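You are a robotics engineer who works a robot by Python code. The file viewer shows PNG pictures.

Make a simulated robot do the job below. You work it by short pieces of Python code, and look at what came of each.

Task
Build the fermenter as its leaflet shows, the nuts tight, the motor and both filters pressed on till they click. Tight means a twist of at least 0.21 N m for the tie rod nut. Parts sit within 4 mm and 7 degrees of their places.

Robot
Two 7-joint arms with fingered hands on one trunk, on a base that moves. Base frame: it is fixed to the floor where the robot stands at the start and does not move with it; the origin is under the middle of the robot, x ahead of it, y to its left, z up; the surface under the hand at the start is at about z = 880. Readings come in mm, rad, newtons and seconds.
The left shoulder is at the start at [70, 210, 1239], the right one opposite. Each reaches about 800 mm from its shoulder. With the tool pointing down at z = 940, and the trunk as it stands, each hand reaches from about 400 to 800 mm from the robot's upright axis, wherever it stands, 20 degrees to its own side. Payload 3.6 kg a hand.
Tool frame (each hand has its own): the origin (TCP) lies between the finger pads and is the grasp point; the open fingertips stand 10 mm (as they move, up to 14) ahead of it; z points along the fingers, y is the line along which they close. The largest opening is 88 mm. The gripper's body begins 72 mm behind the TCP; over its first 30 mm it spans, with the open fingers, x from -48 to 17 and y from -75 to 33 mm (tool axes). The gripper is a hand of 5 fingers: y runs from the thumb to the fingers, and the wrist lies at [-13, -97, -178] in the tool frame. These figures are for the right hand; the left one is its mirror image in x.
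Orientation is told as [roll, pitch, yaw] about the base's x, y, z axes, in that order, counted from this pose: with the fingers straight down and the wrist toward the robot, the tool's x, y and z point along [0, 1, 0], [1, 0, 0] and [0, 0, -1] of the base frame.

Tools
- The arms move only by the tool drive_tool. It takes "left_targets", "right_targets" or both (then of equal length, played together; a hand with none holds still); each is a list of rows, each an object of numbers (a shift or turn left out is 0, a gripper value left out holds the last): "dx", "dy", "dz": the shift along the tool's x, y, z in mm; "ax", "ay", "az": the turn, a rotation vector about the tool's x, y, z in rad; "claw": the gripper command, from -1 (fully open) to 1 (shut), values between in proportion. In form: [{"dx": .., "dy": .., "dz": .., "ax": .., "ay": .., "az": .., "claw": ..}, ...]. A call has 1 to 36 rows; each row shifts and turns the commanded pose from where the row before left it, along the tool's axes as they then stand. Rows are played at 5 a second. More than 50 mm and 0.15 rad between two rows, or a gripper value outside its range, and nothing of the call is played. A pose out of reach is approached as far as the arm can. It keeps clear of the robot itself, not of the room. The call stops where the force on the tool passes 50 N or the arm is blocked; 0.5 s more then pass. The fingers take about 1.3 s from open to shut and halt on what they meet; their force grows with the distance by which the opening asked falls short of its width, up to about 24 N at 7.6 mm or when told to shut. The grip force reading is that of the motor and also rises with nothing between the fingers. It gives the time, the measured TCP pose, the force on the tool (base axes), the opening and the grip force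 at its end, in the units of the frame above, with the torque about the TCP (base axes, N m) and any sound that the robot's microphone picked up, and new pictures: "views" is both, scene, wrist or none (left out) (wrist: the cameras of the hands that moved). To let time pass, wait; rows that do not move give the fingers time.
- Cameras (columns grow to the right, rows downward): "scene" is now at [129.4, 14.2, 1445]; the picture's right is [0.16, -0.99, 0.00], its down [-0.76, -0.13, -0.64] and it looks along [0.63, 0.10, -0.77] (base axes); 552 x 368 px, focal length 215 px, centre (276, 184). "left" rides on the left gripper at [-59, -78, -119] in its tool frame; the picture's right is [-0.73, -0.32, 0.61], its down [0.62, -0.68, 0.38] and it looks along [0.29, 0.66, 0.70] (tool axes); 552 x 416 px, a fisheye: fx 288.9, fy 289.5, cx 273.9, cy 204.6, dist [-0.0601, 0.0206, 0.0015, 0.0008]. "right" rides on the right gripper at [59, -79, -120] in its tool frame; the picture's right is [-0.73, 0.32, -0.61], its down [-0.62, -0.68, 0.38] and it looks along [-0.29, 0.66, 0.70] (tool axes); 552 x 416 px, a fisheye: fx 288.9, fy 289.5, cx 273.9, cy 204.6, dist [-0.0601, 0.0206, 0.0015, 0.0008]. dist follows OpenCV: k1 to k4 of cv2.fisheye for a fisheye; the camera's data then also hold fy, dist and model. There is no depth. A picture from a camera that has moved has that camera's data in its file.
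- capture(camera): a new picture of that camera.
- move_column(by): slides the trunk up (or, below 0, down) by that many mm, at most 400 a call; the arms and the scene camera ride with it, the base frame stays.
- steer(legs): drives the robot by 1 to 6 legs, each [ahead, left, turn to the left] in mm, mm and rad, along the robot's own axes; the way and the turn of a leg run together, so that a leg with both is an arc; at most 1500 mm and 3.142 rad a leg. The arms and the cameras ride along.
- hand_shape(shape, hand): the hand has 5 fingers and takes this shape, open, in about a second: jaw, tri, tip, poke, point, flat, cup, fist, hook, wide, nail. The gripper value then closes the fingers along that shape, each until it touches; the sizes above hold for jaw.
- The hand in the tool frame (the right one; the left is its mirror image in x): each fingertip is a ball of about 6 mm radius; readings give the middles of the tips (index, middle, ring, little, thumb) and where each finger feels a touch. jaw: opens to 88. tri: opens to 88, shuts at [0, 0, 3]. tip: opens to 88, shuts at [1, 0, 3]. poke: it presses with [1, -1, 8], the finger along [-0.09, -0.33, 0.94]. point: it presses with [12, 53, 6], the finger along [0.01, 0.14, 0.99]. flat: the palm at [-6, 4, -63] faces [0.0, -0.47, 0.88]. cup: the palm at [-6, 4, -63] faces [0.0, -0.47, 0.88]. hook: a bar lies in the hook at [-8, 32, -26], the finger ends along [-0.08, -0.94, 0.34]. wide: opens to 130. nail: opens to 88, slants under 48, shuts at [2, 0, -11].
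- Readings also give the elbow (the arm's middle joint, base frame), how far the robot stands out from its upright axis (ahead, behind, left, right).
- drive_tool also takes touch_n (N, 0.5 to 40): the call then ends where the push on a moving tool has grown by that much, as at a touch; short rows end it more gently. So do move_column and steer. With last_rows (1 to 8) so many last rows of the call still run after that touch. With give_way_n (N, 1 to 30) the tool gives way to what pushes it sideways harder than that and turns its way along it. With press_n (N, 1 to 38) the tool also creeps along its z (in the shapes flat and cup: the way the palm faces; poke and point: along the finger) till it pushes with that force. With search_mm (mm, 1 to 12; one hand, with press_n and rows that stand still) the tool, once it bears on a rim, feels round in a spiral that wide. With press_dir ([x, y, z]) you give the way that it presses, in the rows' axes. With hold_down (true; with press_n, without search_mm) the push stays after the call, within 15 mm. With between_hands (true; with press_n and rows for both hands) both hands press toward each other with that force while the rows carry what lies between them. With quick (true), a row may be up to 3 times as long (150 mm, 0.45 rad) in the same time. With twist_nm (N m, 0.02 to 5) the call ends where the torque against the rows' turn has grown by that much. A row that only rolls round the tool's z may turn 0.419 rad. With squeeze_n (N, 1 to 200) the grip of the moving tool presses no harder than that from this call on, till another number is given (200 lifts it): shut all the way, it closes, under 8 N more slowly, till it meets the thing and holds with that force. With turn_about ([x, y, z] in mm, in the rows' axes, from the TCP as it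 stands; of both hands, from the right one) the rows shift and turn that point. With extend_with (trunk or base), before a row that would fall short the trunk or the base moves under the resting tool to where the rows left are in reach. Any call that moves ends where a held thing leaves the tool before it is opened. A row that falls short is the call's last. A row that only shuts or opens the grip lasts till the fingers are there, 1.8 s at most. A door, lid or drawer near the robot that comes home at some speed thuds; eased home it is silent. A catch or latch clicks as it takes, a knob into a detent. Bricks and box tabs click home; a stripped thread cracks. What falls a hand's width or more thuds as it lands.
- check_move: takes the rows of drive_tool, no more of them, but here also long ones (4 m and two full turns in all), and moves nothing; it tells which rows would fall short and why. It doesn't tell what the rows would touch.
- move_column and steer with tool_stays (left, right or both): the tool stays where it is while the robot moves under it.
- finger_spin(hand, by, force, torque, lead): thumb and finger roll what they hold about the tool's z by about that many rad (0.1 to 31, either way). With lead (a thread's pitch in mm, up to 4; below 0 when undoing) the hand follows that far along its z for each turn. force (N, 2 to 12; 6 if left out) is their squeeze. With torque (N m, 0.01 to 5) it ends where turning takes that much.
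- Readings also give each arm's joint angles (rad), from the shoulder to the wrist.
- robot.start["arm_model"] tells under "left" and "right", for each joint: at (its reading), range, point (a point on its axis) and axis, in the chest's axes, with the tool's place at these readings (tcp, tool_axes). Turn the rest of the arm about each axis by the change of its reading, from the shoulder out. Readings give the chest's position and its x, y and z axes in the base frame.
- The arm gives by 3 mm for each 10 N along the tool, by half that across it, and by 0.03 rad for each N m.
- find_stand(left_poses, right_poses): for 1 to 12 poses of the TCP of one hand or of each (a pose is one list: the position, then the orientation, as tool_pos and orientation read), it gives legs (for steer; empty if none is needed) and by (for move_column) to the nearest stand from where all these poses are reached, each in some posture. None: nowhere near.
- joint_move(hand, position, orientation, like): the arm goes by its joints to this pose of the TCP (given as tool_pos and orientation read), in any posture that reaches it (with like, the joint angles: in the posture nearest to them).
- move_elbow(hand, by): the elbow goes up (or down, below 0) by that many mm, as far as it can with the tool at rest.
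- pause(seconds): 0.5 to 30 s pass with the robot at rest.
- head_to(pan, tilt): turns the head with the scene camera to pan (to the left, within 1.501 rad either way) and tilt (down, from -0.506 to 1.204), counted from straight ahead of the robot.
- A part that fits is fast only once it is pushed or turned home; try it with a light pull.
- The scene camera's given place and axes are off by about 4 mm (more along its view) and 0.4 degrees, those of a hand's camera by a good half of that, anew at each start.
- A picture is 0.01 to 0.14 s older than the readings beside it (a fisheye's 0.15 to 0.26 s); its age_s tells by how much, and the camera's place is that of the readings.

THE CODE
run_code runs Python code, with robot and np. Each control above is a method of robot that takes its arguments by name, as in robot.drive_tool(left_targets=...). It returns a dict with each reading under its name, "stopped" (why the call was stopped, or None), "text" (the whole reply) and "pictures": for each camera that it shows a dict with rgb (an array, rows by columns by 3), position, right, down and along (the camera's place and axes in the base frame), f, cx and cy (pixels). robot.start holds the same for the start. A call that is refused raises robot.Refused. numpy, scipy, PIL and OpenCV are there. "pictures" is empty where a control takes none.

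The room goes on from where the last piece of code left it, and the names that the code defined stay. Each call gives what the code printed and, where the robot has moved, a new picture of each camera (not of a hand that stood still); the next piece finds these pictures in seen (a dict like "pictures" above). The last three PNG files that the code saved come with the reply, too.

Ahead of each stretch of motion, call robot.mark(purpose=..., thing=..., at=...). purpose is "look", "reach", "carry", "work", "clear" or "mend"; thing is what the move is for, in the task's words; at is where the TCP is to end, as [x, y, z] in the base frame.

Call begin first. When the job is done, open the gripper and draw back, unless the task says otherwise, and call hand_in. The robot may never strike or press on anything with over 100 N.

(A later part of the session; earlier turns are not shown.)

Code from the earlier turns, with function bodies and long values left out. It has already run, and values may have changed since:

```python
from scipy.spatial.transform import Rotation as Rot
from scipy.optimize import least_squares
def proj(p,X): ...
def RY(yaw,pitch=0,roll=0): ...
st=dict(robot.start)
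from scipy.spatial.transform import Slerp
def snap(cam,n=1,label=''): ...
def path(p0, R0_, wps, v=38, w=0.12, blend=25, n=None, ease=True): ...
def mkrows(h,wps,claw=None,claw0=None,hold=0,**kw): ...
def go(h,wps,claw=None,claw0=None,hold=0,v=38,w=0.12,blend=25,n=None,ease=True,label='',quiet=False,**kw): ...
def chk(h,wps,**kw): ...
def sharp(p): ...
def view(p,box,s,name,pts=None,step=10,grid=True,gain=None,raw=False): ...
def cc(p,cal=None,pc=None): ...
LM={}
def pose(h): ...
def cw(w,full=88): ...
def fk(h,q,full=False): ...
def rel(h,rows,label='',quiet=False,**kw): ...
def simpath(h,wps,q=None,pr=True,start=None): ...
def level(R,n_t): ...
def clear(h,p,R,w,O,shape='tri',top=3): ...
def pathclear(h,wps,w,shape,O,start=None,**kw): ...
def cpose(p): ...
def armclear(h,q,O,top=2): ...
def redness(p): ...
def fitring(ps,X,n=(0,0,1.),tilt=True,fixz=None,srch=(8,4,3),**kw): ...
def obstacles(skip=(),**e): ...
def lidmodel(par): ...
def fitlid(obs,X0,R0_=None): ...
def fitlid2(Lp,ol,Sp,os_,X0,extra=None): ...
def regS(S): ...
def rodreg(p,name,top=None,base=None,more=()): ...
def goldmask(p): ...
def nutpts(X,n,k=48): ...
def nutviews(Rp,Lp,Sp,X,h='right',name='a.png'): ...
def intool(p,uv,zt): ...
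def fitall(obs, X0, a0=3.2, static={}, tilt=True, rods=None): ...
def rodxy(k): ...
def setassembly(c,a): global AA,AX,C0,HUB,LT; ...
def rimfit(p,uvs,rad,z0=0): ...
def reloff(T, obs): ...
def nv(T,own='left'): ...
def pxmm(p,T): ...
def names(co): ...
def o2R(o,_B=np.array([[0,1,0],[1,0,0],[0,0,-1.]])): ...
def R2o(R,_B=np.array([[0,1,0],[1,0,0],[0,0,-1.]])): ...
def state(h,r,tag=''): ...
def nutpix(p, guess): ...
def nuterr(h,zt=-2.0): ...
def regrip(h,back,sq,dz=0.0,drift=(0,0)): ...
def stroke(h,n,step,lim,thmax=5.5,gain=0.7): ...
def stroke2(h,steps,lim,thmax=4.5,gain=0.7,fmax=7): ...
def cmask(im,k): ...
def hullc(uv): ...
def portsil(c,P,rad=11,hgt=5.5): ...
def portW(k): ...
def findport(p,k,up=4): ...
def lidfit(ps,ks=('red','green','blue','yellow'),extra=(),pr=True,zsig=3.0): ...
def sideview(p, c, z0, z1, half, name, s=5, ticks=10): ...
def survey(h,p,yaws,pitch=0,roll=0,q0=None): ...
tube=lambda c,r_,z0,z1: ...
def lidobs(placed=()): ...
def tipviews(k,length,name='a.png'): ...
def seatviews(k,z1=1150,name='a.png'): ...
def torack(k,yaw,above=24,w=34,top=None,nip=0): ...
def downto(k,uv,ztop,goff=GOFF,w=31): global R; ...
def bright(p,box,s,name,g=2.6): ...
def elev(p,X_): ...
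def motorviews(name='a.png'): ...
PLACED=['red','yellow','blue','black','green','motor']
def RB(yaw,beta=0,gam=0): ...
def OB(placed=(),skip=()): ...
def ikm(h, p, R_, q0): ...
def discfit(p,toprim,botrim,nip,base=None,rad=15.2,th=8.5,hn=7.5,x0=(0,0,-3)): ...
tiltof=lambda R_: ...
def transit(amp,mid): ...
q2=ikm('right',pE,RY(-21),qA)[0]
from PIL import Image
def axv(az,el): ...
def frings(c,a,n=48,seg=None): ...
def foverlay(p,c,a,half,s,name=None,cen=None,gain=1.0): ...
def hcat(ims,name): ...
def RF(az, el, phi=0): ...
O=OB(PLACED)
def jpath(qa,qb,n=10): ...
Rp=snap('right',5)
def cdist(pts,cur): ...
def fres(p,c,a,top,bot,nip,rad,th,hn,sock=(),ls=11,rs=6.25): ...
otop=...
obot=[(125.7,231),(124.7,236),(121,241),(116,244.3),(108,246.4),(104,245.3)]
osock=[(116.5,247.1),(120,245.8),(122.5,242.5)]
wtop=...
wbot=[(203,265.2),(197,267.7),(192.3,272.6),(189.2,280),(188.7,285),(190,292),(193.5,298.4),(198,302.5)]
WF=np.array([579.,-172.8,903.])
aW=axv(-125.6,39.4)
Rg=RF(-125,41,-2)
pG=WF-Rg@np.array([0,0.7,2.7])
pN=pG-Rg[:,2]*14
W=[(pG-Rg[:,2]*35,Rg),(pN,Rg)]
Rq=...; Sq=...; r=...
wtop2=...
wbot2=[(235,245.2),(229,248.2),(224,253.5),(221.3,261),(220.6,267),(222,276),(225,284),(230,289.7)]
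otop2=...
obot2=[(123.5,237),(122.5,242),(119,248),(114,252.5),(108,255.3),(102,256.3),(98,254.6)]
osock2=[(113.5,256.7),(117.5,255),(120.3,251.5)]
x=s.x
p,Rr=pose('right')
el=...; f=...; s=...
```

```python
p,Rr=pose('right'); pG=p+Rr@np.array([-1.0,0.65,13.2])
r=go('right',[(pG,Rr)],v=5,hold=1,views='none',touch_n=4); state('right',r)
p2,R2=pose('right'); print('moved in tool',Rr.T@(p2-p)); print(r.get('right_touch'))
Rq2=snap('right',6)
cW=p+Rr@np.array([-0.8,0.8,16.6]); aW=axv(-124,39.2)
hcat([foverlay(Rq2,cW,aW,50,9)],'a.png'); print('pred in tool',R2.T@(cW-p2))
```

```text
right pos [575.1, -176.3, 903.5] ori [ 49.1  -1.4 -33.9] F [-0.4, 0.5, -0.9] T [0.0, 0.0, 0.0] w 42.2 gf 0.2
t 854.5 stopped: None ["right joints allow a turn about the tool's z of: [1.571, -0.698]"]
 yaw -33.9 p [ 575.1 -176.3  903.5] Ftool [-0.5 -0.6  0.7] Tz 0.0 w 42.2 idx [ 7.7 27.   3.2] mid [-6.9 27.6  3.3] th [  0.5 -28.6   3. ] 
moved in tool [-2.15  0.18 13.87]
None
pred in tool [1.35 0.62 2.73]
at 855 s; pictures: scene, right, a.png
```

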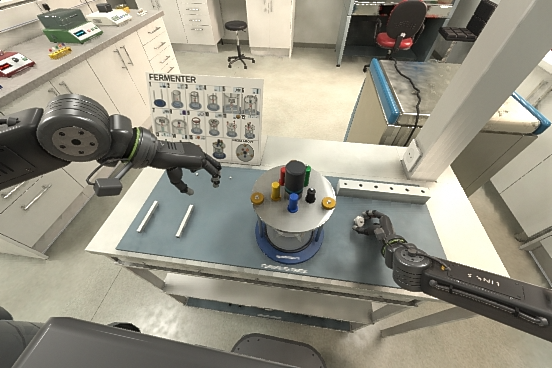

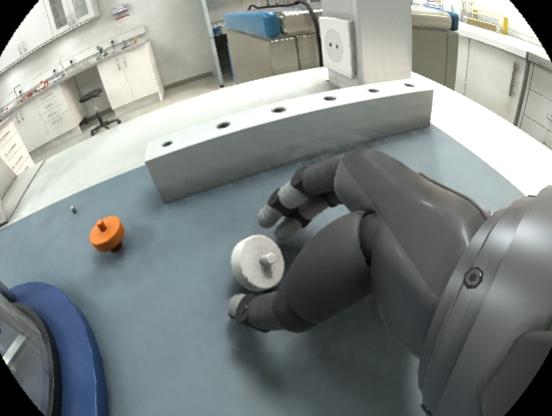

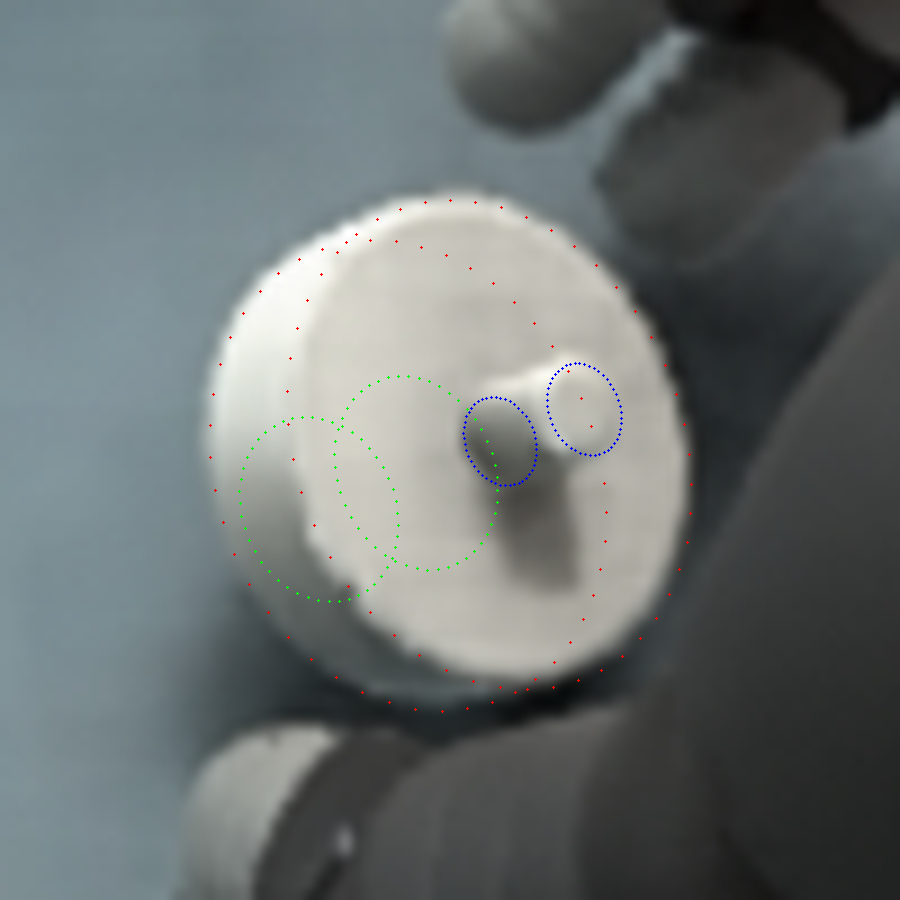

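```python
r=rel('right',[dict(claw=cw(35)),dict(claw=cw(29)),dict(claw=1.0),dict(dx=0.)],squeeze_n=10,views='none'); state('right',r); print(r['text'])
Rq3=snap('right',6); p2,R2=pose('right')
hcat([foverlay(Rq3,p2+R2@np.array([0.4,0,3.]),-R2[:,2],50,9)],'a.png')
```

```text
right pos [575.0, -176.2, 903.3] ori [ 49.1  -1.4 -33.9] F [-0.5, 1.2, 0.3] T [-0.04, 0.0, -0.01] w 25.9 gf 10.0
t 856.5 stopped: None ["right joints allow a turn about the tool's z of: [1.571, -0.698]"]
 yaw -33.9 p [ 575.  -176.2  903.3] Ftool [ 0.7 -1.1  0.3] Tz -0.01 w 25.9 idx [ 6.8 18.8  3.3] mid [-7.3 17.9  2.9] th [  0.3 -17.3   1.8] 
time: 856.5
left_tool_pos: [450.8, 208.3, 1135.2]
left_orientation: [0.0, -0.106, -0.941]
left_force: [0.2, 0.6, -0.2]
left_mean force: [0.02, 0.06, 0.19]
left_wrist_torque: [0.04, -0.02, 0.05]
left_grip_width: 36.5
left_gripper_force: 0.0
left_shape: tri
left_fingertips: [[-7.6, 23.8, 3.8], [6.9, 24.5, 3.0], [21.0, -4.0, -46.9], [29.9, -6.9, -51.4], [-0.5, -25.4, 3.0]]
left_joint angles: [1.642, 1.51, -1.485, 2.417, 1.735, -0.918, -0.063]
left_elbow: [183.9, 514.4, 1269.5]
right_tool_pos: [575.0, -176.2, 903.3]
right_orientation: [0.857, -0.024, -0.591]
right_force: [-0.5, 1.2, 0.3]
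right_mean force: [0.13, -0.02, 0.17]
right_wrist_torque: [-0.04, 0.0, -0.01]
right_grip_width: 25.9
right_gripper_force: 10.0
right_shape: tri
right_fingertips: [[6.8, 18.8, 3.3], [-7.3, 17.9, 2.9], [-20.0, -5.6, -53.1], [-29.5, -6.7, -58.3], [0.3, -17.3, 1.8]]
right_touch: [[5.8, 14.8, 2.5], [-5.5, 13.3, 0.9], -, -, [0.7, -13.1, 2.2]]
right_joint angles: [0.859, 1.077, -1.653, 2.037, -0.335, -0.852, 2.789]
right_elbow: [288.6, -466.5, 1148.7]
right joints allow a turn about the tool's z of: [1.571, -0.698]
trunk travel left (down, up): [-800.0, 140.0]
robot x, y, heading: [78.4, -5.1, 0.02]
stands out: [523.0, 267.0, 581.0, 533.0]
chest position: [82.2, -1.5, 1264.1]
chest axes: [[0.9998, 0.022, -0.0018], [-0.022, 0.9998, -0.0002], [0.0018, 0.0002, 1.0]]
head pan, tilt: [0.164, 0.871]
at 857 s; pictures: scene, right, a.png
```

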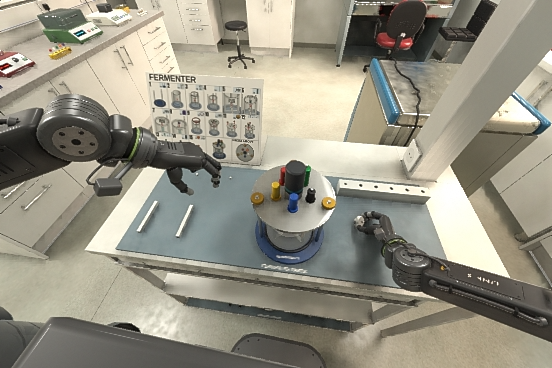

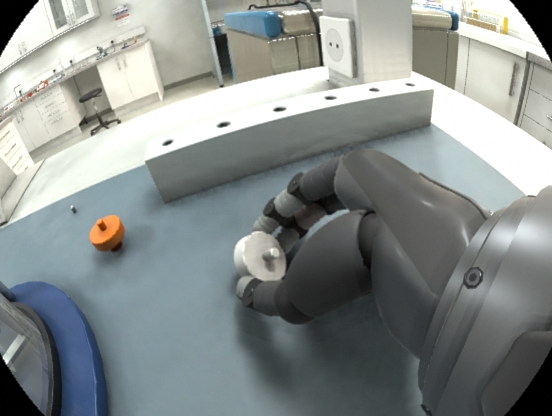

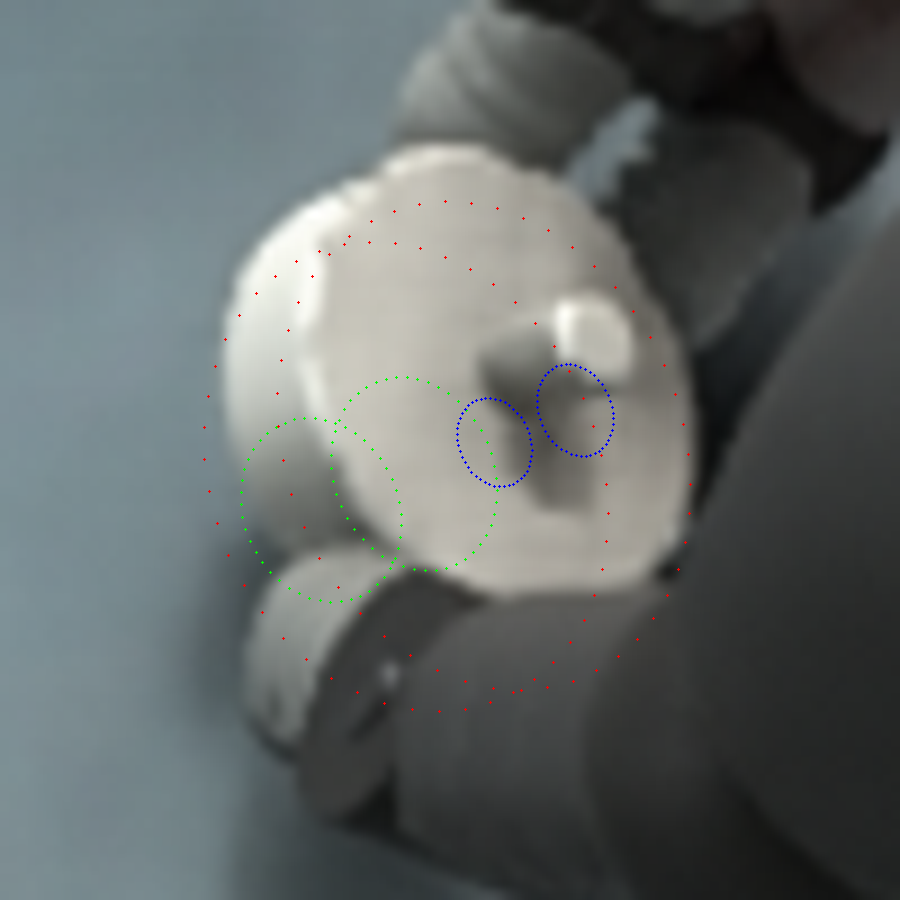

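```python
view(Rq3,(228,226,294,292),14,'a.png',step=5,gain=1.0)
```

```text
at 857 s; pictures: a.png
```

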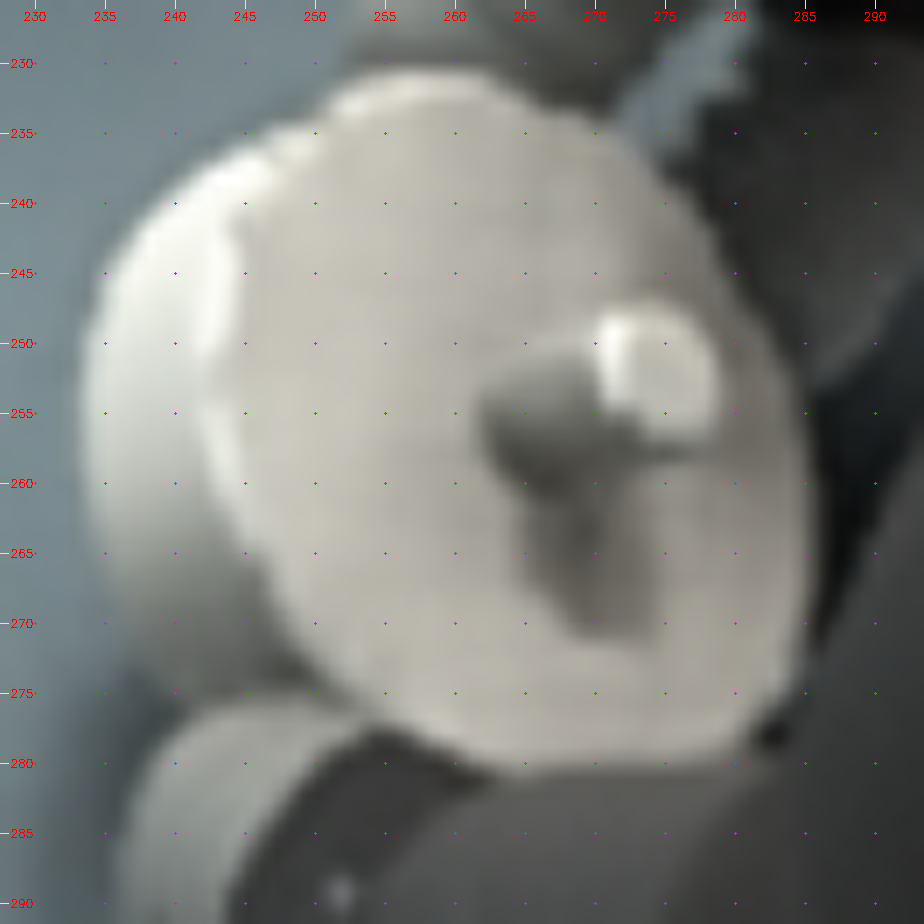

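```python
wtop3=[(252,232),(258,230.3),(264,231.7),(271,234.7),(276.5,239.5),(281,247),(284.7,254),(286,263),(285,271),(282,277),(260,279.6),(253,275.3),(248,270),(244.3,263),(241.8,254)]
wbot3=[(246,235.5),(240,238.8),(235.5,243.7),(233.5,250),(233.1,257),(234.5,265),(237.5,272)]
def handfit(pic,top,bot,nip,rads=(14.6,15,15.3),tips=None):
    pc,Rc=cpose(pic); out=[]
    for rad in rads:
        def f(x):
            a=np.array([x[3],x[4],-1.]); a/=np.linalg.norm(a)
            return fres(pic,pc+Rc@x[:3],Rc@a,top,bot,nip,rad,rad*8.56/15.7,rad*7.8/15.7)
        s=least_squares(f,[0,0,2,0,0]); x=s.x; a=np.array([x[3],x[4],-1.]); a/=np.linalg.norm(a)
        print(rad,'centre',x[:3].round(1),'axis lean x,y deg',np.degrees(np.arcsin(a[:2])).round(1),'rms',s.fun.std().round(2))
        if tips is not None:
            d=np.array(tips)-x[:3]; h=d@a; rr=np.linalg.norm(d-np.outer(h,a),axis=1); print('    tips: height over mid-plane',h.round(1),'radial',rr.round(1))
        out.append((x[:3],a))
    return out
T=np.array(st['right_fingertips'])[[0,1,4]]
o=handfit(Rq3,wtop3,wbot3,(274.4,252),(14.4,14.7,15,15.3),T)
```

```text
14.4 centre [ 3.9 -2.  -3.2] axis lean x,y deg [-0.4  5.2] rms 0.33
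    tips: height over mid-plane [-4.6 -4.2 -6.3] radial [21.5 23.2 15.2]
14.7 centre [ 2.7 -0.4 -0.8] axis lean x,y deg [-0.4  5.2] rms 0.33
    tips: height over mid-plane [-2.3 -1.9 -4.1] radial [19.9 21.1 16.8]
15 centre [1.5 1.2 1.7] axis lean x,y deg [-0.4  5.2] rms 0.33
    tips: height over mid-plane [-0.1  0.4 -1.8] radial [18.5 18.9 18.4]
15.3 centre [0.4 2.8 4.1] axis lean x,y deg [-0.4  5.2] rms 0.33
    tips: height over mid-plane [2.2 2.7 0.5] radial [17.2 16.8 20.2]
at 857 s; pictures: none, as the robot has not moved
```

```python
cT=np.array([1.4,1.3,1.8]); aT=o[2][1]
NB=np.array(LM['nip black']); print(NB,portW('black'))
def place(yaw,zc,xy,cT,aT):
    Rr=level(RY(yaw),aT); return np.r_[xy[:2],zc]-Rr@cT,Rr
qnow=np.array(st['right_joint angles']); O=OB(PLACED,['in black'])
for yaw in (-5,-10,-15,-21,-27):
    p,Rr=place(yaw,1119.3,NB,cT,aT); q,e,mg,j=ikm('right',p,Rr,q2)
    print(yaw,p.round(1),q.round(2),'mg %.2f j%d'%(mg,j),clear('right',p,Rr,28,O,'tri',top=3),clear('right',p,Rr,38,O,'tri',top=2),armclear('right',q,O,1),fk('right',q,True)[2][3].round())
```

```text
[ 500.76  -12.28 1113.  ] [ 500.66  -12.39 1080.55]
-5 [ 499.2  -13.5 1121. ] [ 2.4   0.18 -2.19  2.27  1.28 -1.12  2.21] mg 0.24 j4 [(4.3, 'in green', [8, 32, -10]), (9.6, 'in motor', [9, 31, -48]), (10.3, 'nip green', [8, 35, -19])] [(2.1, 'in green', [8, 35, -6]), (8.6, 'nip green', [8, 38, -18])] [(117.6, 'in motor')] [ 374. -237. 1479.]
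-10 [ 499.1  -13.4 1121. ] [ 2.42  0.13 -2.2   2.25  1.35 -1.14  2.27] mg 0.27 j4 [(6.1, 'in green', [8, 32, -10]), (11.7, 'in motor', [9, 31, -48]), (12.4, 'nip green', [8, 35, -19])] [(4.5, 'in green', [8, 35, -6]), (11.2, 'nip green', [8, 38, -18])] [(115.6, 'in motor')] [ 371. -224. 1483.]
-15 [ 499.   -13.2 1121. ] [ 2.43  0.09 -2.2   2.22  1.41 -1.16  2.31] mg 0.25 j6 [(8.2, 'in green', [8, 32, -10]), (13.5, 'in blue', [2, -27, -12]), (13.7, 'nip black', [0, -20, 2])] [(7.1, 'in green', [8, 35, -6]), (12.0, 'in blue', [2, -32, -12])] [(113.5, 'in motor')] [ 368. -211. 1486.]
-21 [ 498.9  -13.  1121. ] [ 2.44  0.04 -2.2   2.18  1.5  -1.19  2.37] mg 0.22 j6 [(10.9, 'in green', [8, 32, -10]), (11.2, 'in blue', [2, -27, -12]), (11.4, 'in motor', [5, -27, -51])] [(9.1, 'in blue', [2, -32, -12]), (10.5, 'in green', [8, 35, -6])] [(111.0, 'in motor')] [ 366. -197. 1488.]
-27 [ 498.8  -12.9 1121. ] [ 2.45 -0.   -2.2   2.14  1.58 -1.22  2.41] mg 0.20 j6 [(8.3, 'in motor', [5, -27, -51]), (9.2, 'in blue', [2, -27, -12]), (13.7, 'nip black', [0, -20, 2])] [(6.7, 'in blue', [2, -32, -12]), (9.5, 'in motor', [5, -29, -51])] [(108.4, 'in motor')] [ 363. -184. 1489.]
at 857 s; pictures: none, as the robot has not moved
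```

```python
def fclear(wps,O,cT,aT,start=None):
    p,Rr=pose('right') if start is None else start; P=np.vstack([np.vstack(x) for x in frings(cT,aT,24,[(6.3,-15.8,-4.2),(15,-4.2,4.2)])]); best={}
    for pp_,RR in path(p,Rr,wps,v=6,w=.04):
        Q=pp_+P@RR.T
        for k,f in O.items():
            d=float(f(Q).min())
            if k not in best or d<best[k][0]: best[k]=(round(d,1),pp_.round().tolist())
    print('  filter:',sorted(best.items(),key=lambda kv:kv[1][0])[:4])
def mix(Ra,Rb,s): return Slerp([0,1],Rot.from_matrix([Ra,Rb]))(s).as_matrix()
pS,RS=pose('right'); pH,RH=place(-19,1119.3+8.5+14,NB,cT,aT); print(pH)
W1=[(pS+[-1,-1.5,22],RS)]
W2=[(np.array([566,-175,1030.]),mix(RS,RH,.35)),(np.array([530,-120,1140.]),mix(RS,RH,.8)),(np.array([497,-55,1158.]),RH),(pH+[0,-6,3],RH),(pH,RH)]
pathclear('right',W1+W2,28,'tri',O); fclear(W1+W2,O,cT,aT)
q=simpath('right',W1+W2)
r=chk('right',W1+W2,v=26,w=0.08); print(len(mkrows('right',W1+W2,v=26,w=0.08)))
```

```text
[ 498.93  -13.11 1143.49]
   mat (8.5, 0, [575, -176, 907], [-7, 20, 2])
   in motor (15.8, 48, [499, -13, 1143], [7, 20, 2])
   in green (19.2, 48, [499, -13, 1143], [7, 20, 2])
   nip green (20.8, 48, [499, -13, 1143], [8, 30, -6])
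   in blue (24.6, 48, [499, -13, 1143], [0, -20, 2])
  filter: [('mat', (4.2, [575.0, -176.0, 906.0])), ('in motor', (5.1, [499.0, -13.0, 1143.0])), ('nip black', (15.4, [499.0, -13.0, 1143.0])), ('in green', (23.8, [499.0, -13.0, 1143.0]))]
[ 574. -178.  925.] [ 0.9   1.11 -1.65  2.1  -0.27 -0.87  2.74] 0.0 0.0 elbow [ 286. -470. 1161.] cam [ 478. -175. 1046.]
[ 566. -175. 1030.] [ 1.27  1.16 -1.62  2.35  0.36 -1.18  2.18] 0.0 0.0 elbow [ 304. -477. 1218.] cam [ 483. -144. 1157.]
[ 530. -120. 1140.] [ 2.18  0.72 -2.05  2.39  1.1  -1.41  2.16] 0.0 0.0 elbow [ 368. -391. 1395.] cam [ 461.  -50. 1260.]
[ 497.  -55. 1158.] [ 2.35  0.35 -2.04  2.28  1.42 -1.41  2.2 ] 0.0 0.0 elbow [ 377. -288. 1463.] cam [ 432.   31. 1270.]
[ 499.  -19. 1146.] [ 2.31  0.22 -2.02  2.2   1.43 -1.41  2.25] 0.0 0.0 elbow [ 390. -248. 1460.] cam [ 434.   66. 1258.]
[ 499.  -13. 1143.] [ 2.3   0.2  -2.02  2.18  1.43 -1.41  2.26] 0.0 0.0 elbow [ 392. -241. 1458.] cam [ 434.   72. 1255.]
every row is in reach
right fingertips at the last pose, as now bent (base frame): [[521.0, -13.0, 1142.0], [515.0, -26.0, 1142.0], [484.0, -29.0, 1196.0], [480.0, -37.0, 1201.0], [485.0, -8.0, 1140.0]]
16
at 857 s; pictures: scene
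```

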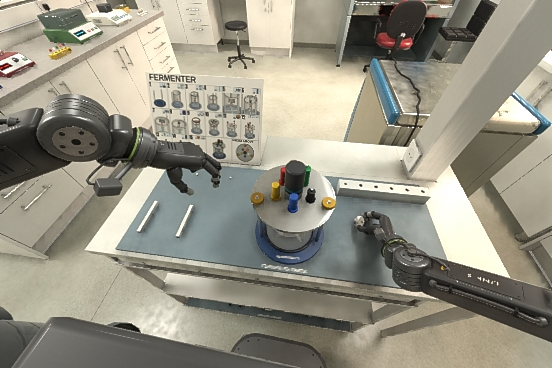

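```python
robot.mark(purpose='carry',thing='white filter',at=[float(v) for v in pH-[0,0,22.5]])
r=go('right',W1,v=10,views='none'); state('right',r); print([l for l in r['text'].split('\n') if 'touch' in l])
Rq4=snap('right',4); p2,R2=pose('right')
hcat([foverlay(Rq4,p2+R2@cT,R2@aT,50,9)],'a.png')
```

```text
right pos [577.1, -177.3, 925.7] ori [ 49.1  -1.3 -33.9] F [0.8, -0.1, 0.3] T [-0.01, -0.01, 0.0] w 25.6 gf 9.6
t 857.7 stopped: None ["right joints allow a turn about the tool's z of: [1.571, -0.873]"]
 yaw -33.9 p [ 577.1 -177.3  925.7] Ftool [0.5 0.7 0.1] Tz 0.0 w 25.6 idx [ 6.8 18.8  3.3] mid [-7.3 17.9  2.9] th [ -1.  -16.9   2.2] 
['right_touch: [[5.7, 14.8, 3.4], [-6.9, 15.3, 1.6], -, -, [0.2, -12.9, 2.1]]']
at 858 s; pictures: scene, right, a.png
```

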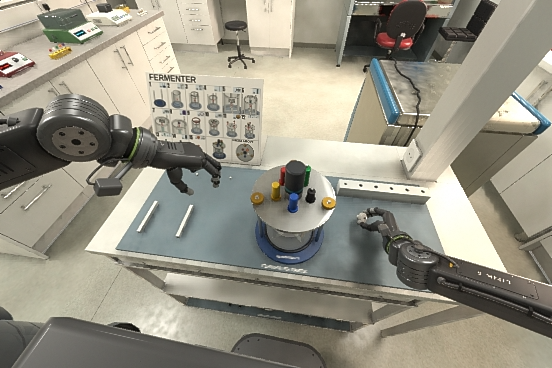

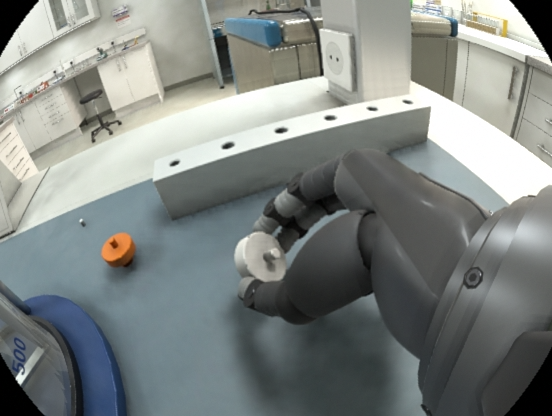

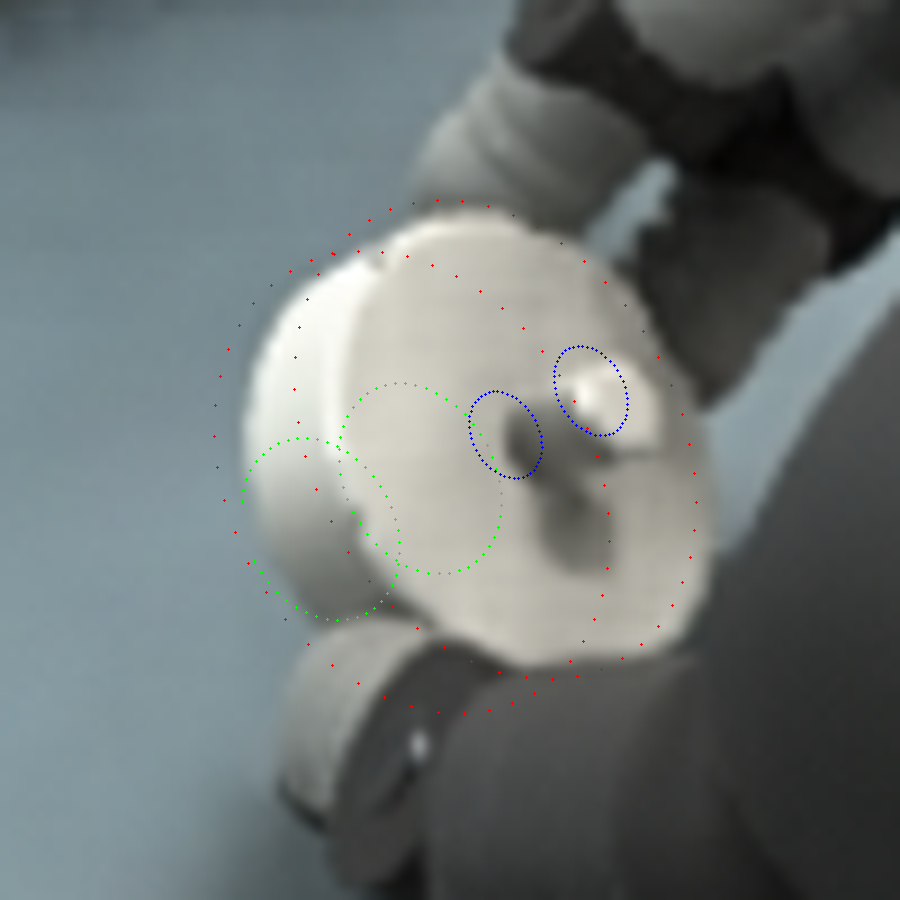

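```python
def crop(p,box,s,gain=1.): return Image.fromarray(np.clip(sharp(p)*gain,0,255).astype(np.uint8)).crop(box).resize(((box[2]-box[0])*s,(box[3]-box[1])*s),Image.LANCZOS)
Rq5=snap('right',4)
hcat([crop(p,(222,215,302,305),8) for p in (Rq3,Rq4,Rq5)],'a.png')
pc,Rc=cpose(Rq5); print(pc-p2); pc,Rc=cpose(Rq4); print(pc-p2)
```

```text
[-1.25 -1.29  0.7 ]
[-1.25 -1.29  0.7 ]
at 858 s; pictures: a.png
```

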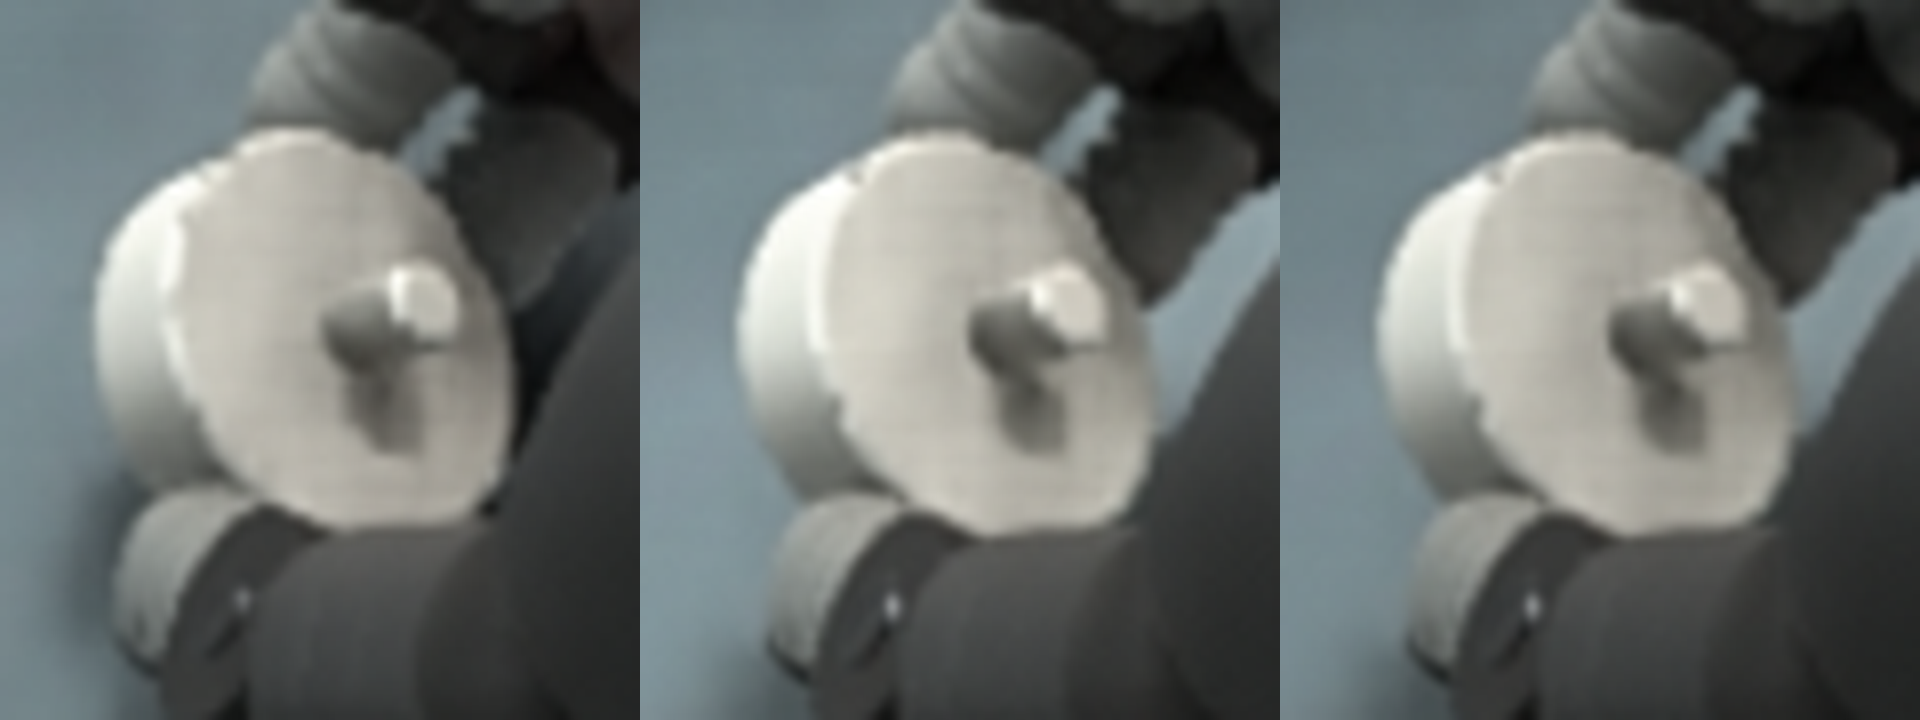

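```python
W2=[(np.array([566,-175,1030.]),mix(RS,RH,.35)),(np.array([530,-120,1140.]),mix(RS,RH,.8)),(np.array([497,-55,1156.]),RH),(pH+[-0.5,-3,0],RH)]
r=go('right',W2,v=22,w=0.07,hold=2,views='none'); state('right',r); print([l for l in r['text'].split('\n') if 'touch' in l or 'heard' in l or 'right_joint' in l or 'elbow' in l or 'chest pos' in l])
Rr5=snap('right',6); Lr5=snap('left',6); Sr5=snap('scene',6)
hcat([crop(Rr5,(190,200,320,330),6),crop(Lr5,(255,20,345,110),9)],'a.png')
```

```text
right pos [496.8, -16.5, 1142.0] ori [ -0.7  -5.  -18.6] F [-0.2, 0.6, 0.4] T [0.0, -0.01, -0.02] w 24.5 gf 9.7
t 862.1 stopped: None ["right joints allow a turn about the tool's z of: [1.222, -1.396]"]
 yaw -18.6 p [ 496.8  -16.5 1142. ] Ftool [ 0.5 -0.3 -0.4] Tz -0.02 w 24.5 idx [ 6.8 18.8  3.3] mid [-7.1 17.7  3.1] th [ -0.3 -16.5   2. ] 
['left_elbow: [183.9, 514.4, 1269.5]', 'right_touch: [[6.5, 15.4, 3.1], [-6.1, 13.3, 2.9], -, -, [0.8, -13.1, 2.3]]', 'right_joint angles: [2.421, 0.147, -2.117, 2.211, 1.484, -1.278, 2.285]', 'right_elbow: [370.7, -226.3, 1485.1]', 'chest position: [83.1, -0.7, 1265.1]']
at 862 s; pictures: scene, right, a.png
```

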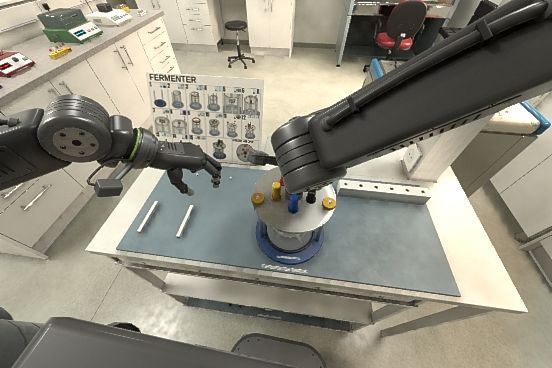

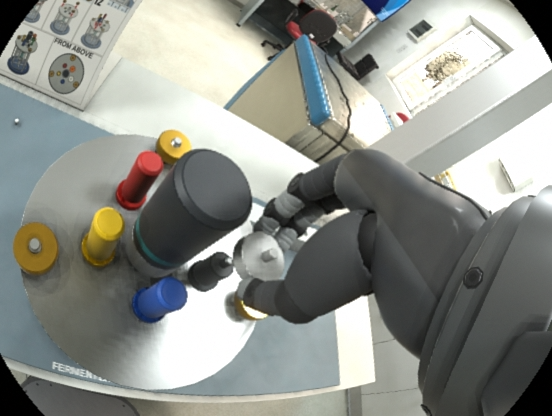

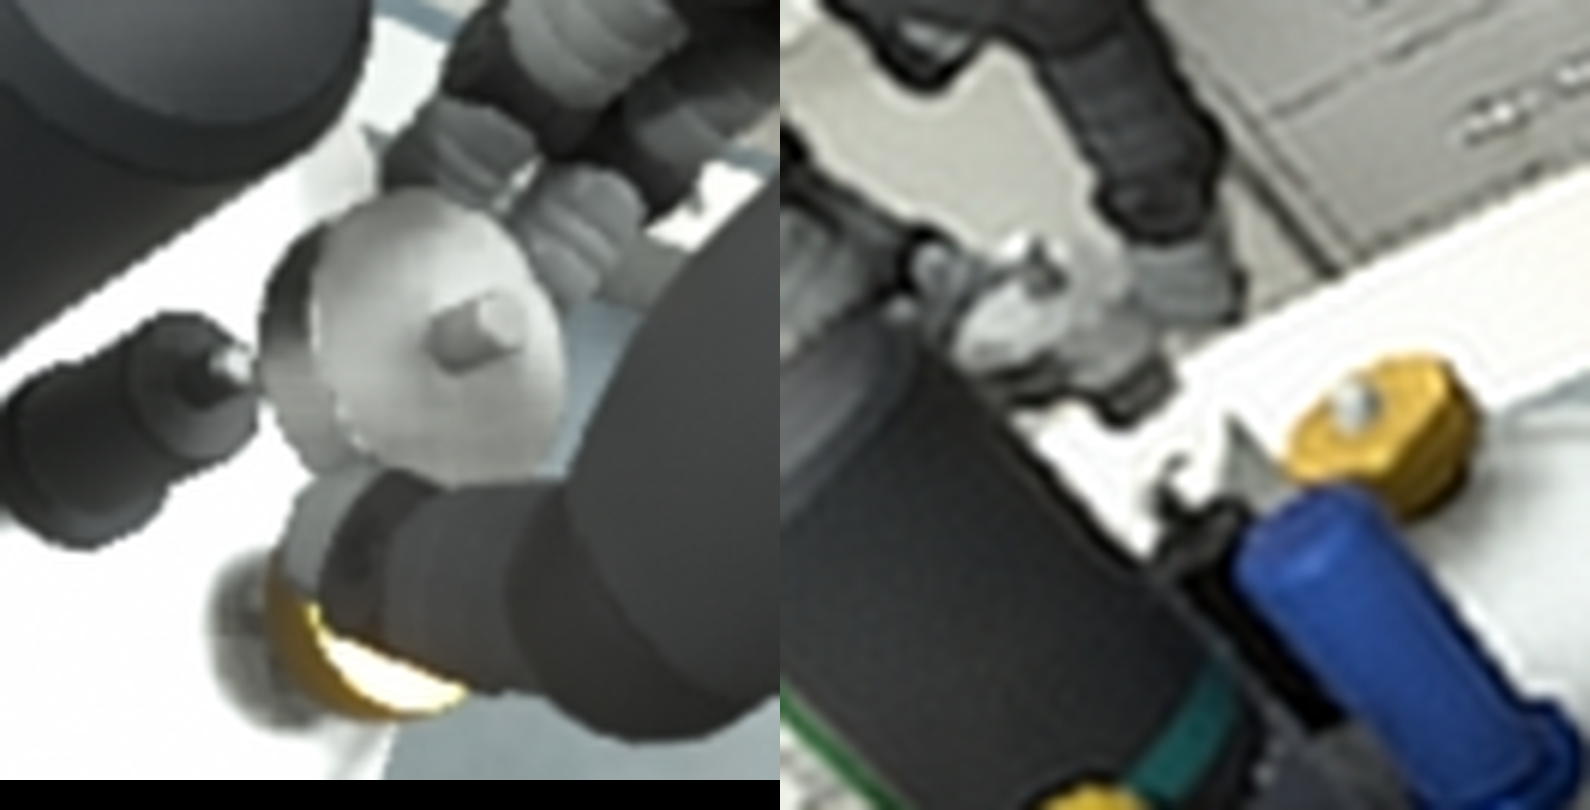

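```python
view(Rr5,(200,225,295,295),12,'a.png',step=5,gain=1.15)
view(Sr5,(285,175,335,215),16,'b.png',step=5,gain=1.2)
view(Lr5,(268,40,318,90),18,'c.png',step=5,raw=True)
print(cc(Lr5)['position'],cc(Rr5)['position']); print({k:LM[k].round(1) for k in ('rf','rl','rr','mtop','btop','rtop','nip black','nip green')})
for k in ('rf','rl','mtop','btop','rtop','nip black'): print(k,proj(cc(Rr5),LM[k]).round(1))
```

```text
[ 344.05  253.16 1252.6 ] [ 431.36   70.45 1255.27]
{'rf': array([ 591.6,   36.6, 1093.6]), 'rl': array([ 472.2,  102.1, 1093.6]), 'rr': array([ 489.2,  -53.5, 1093.6]), 'mtop': array([ 509.1,   26.9, 1164.5]), 'btop': array([ 467.8,   22. , 1120. ]), 'rtop': array([ 538.7,   54. , 1120. ]), 'nip black': array([ 500.8,  -12.3, 1113. ]), 'nip green': array([ 543.6,    6.1, 1139.5])}
rf [[178.3 145.1]]
rl [[ 34.7 250.7]]
mtop [[220.2 189.6]]
btop [[174.8 301.3]]
rtop [[150.8 167.1]]
nip black [[229.6 266.5]]
at 862 s; pictures: a.png, b.png, c.png
```

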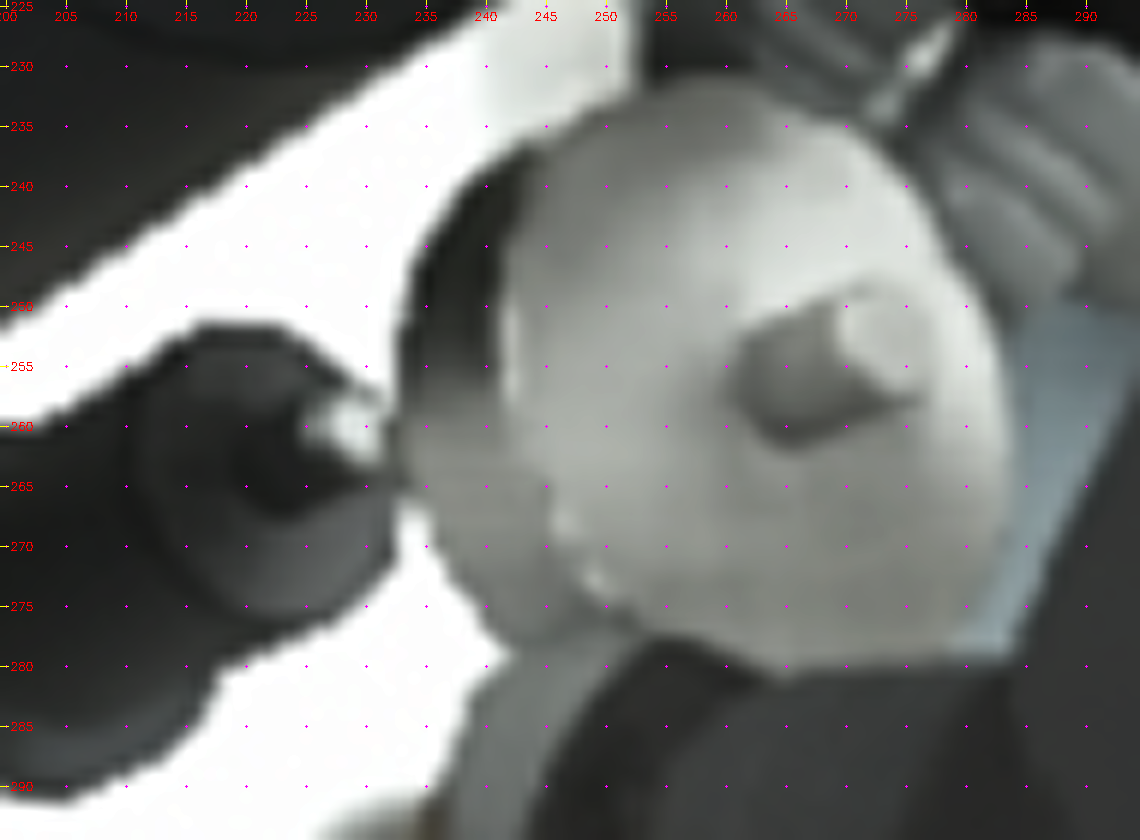

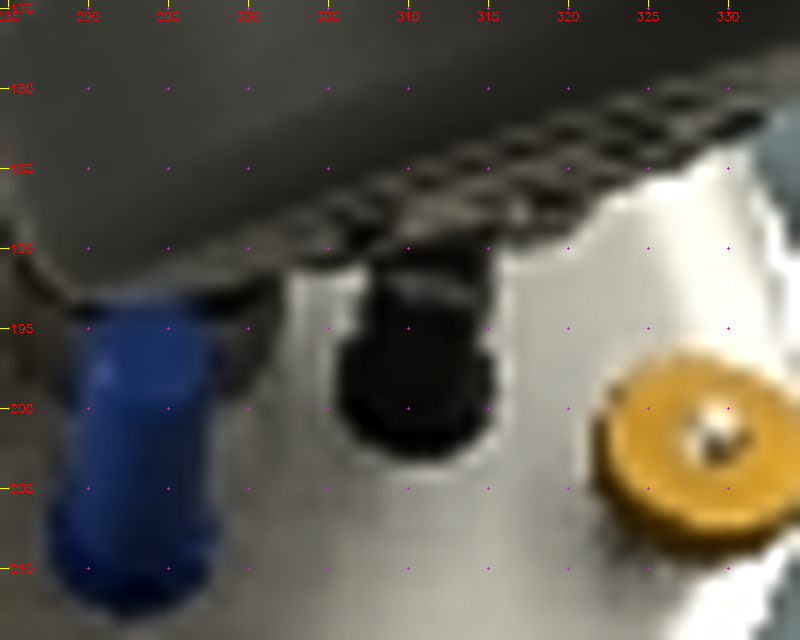

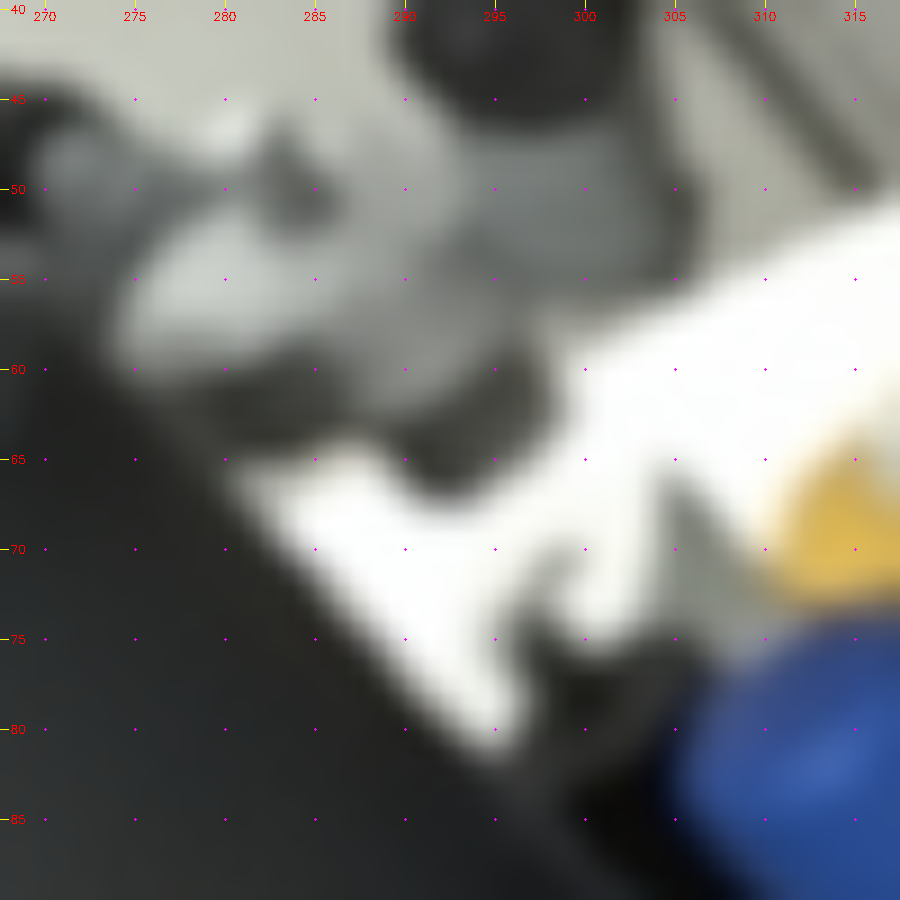

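```python
def grid(p,items,half,s,name,gain=1.0):
    ims=[]
    for uv,hf in items:
        x0,y0=int(uv[0]-hf),int(uv[1]-hf); view(p,(x0,y0,x0+2*hf,y0+2*hf),int(s*half/hf),'_t.png',step=5,gain=gain); ims.append(Image.open('_t.png').copy())
    hcat(ims,name)
grid(Rr5,[((177,142),12),((34,245),12),((150,163),16),((172,294),20)],12,20,'a.png')
view(Rr5,(165,140,265,240),9,'b.png',step=5,gain=1.6)
```

```text
at 862 s; pictures: _t.png, a.png, b.png
```

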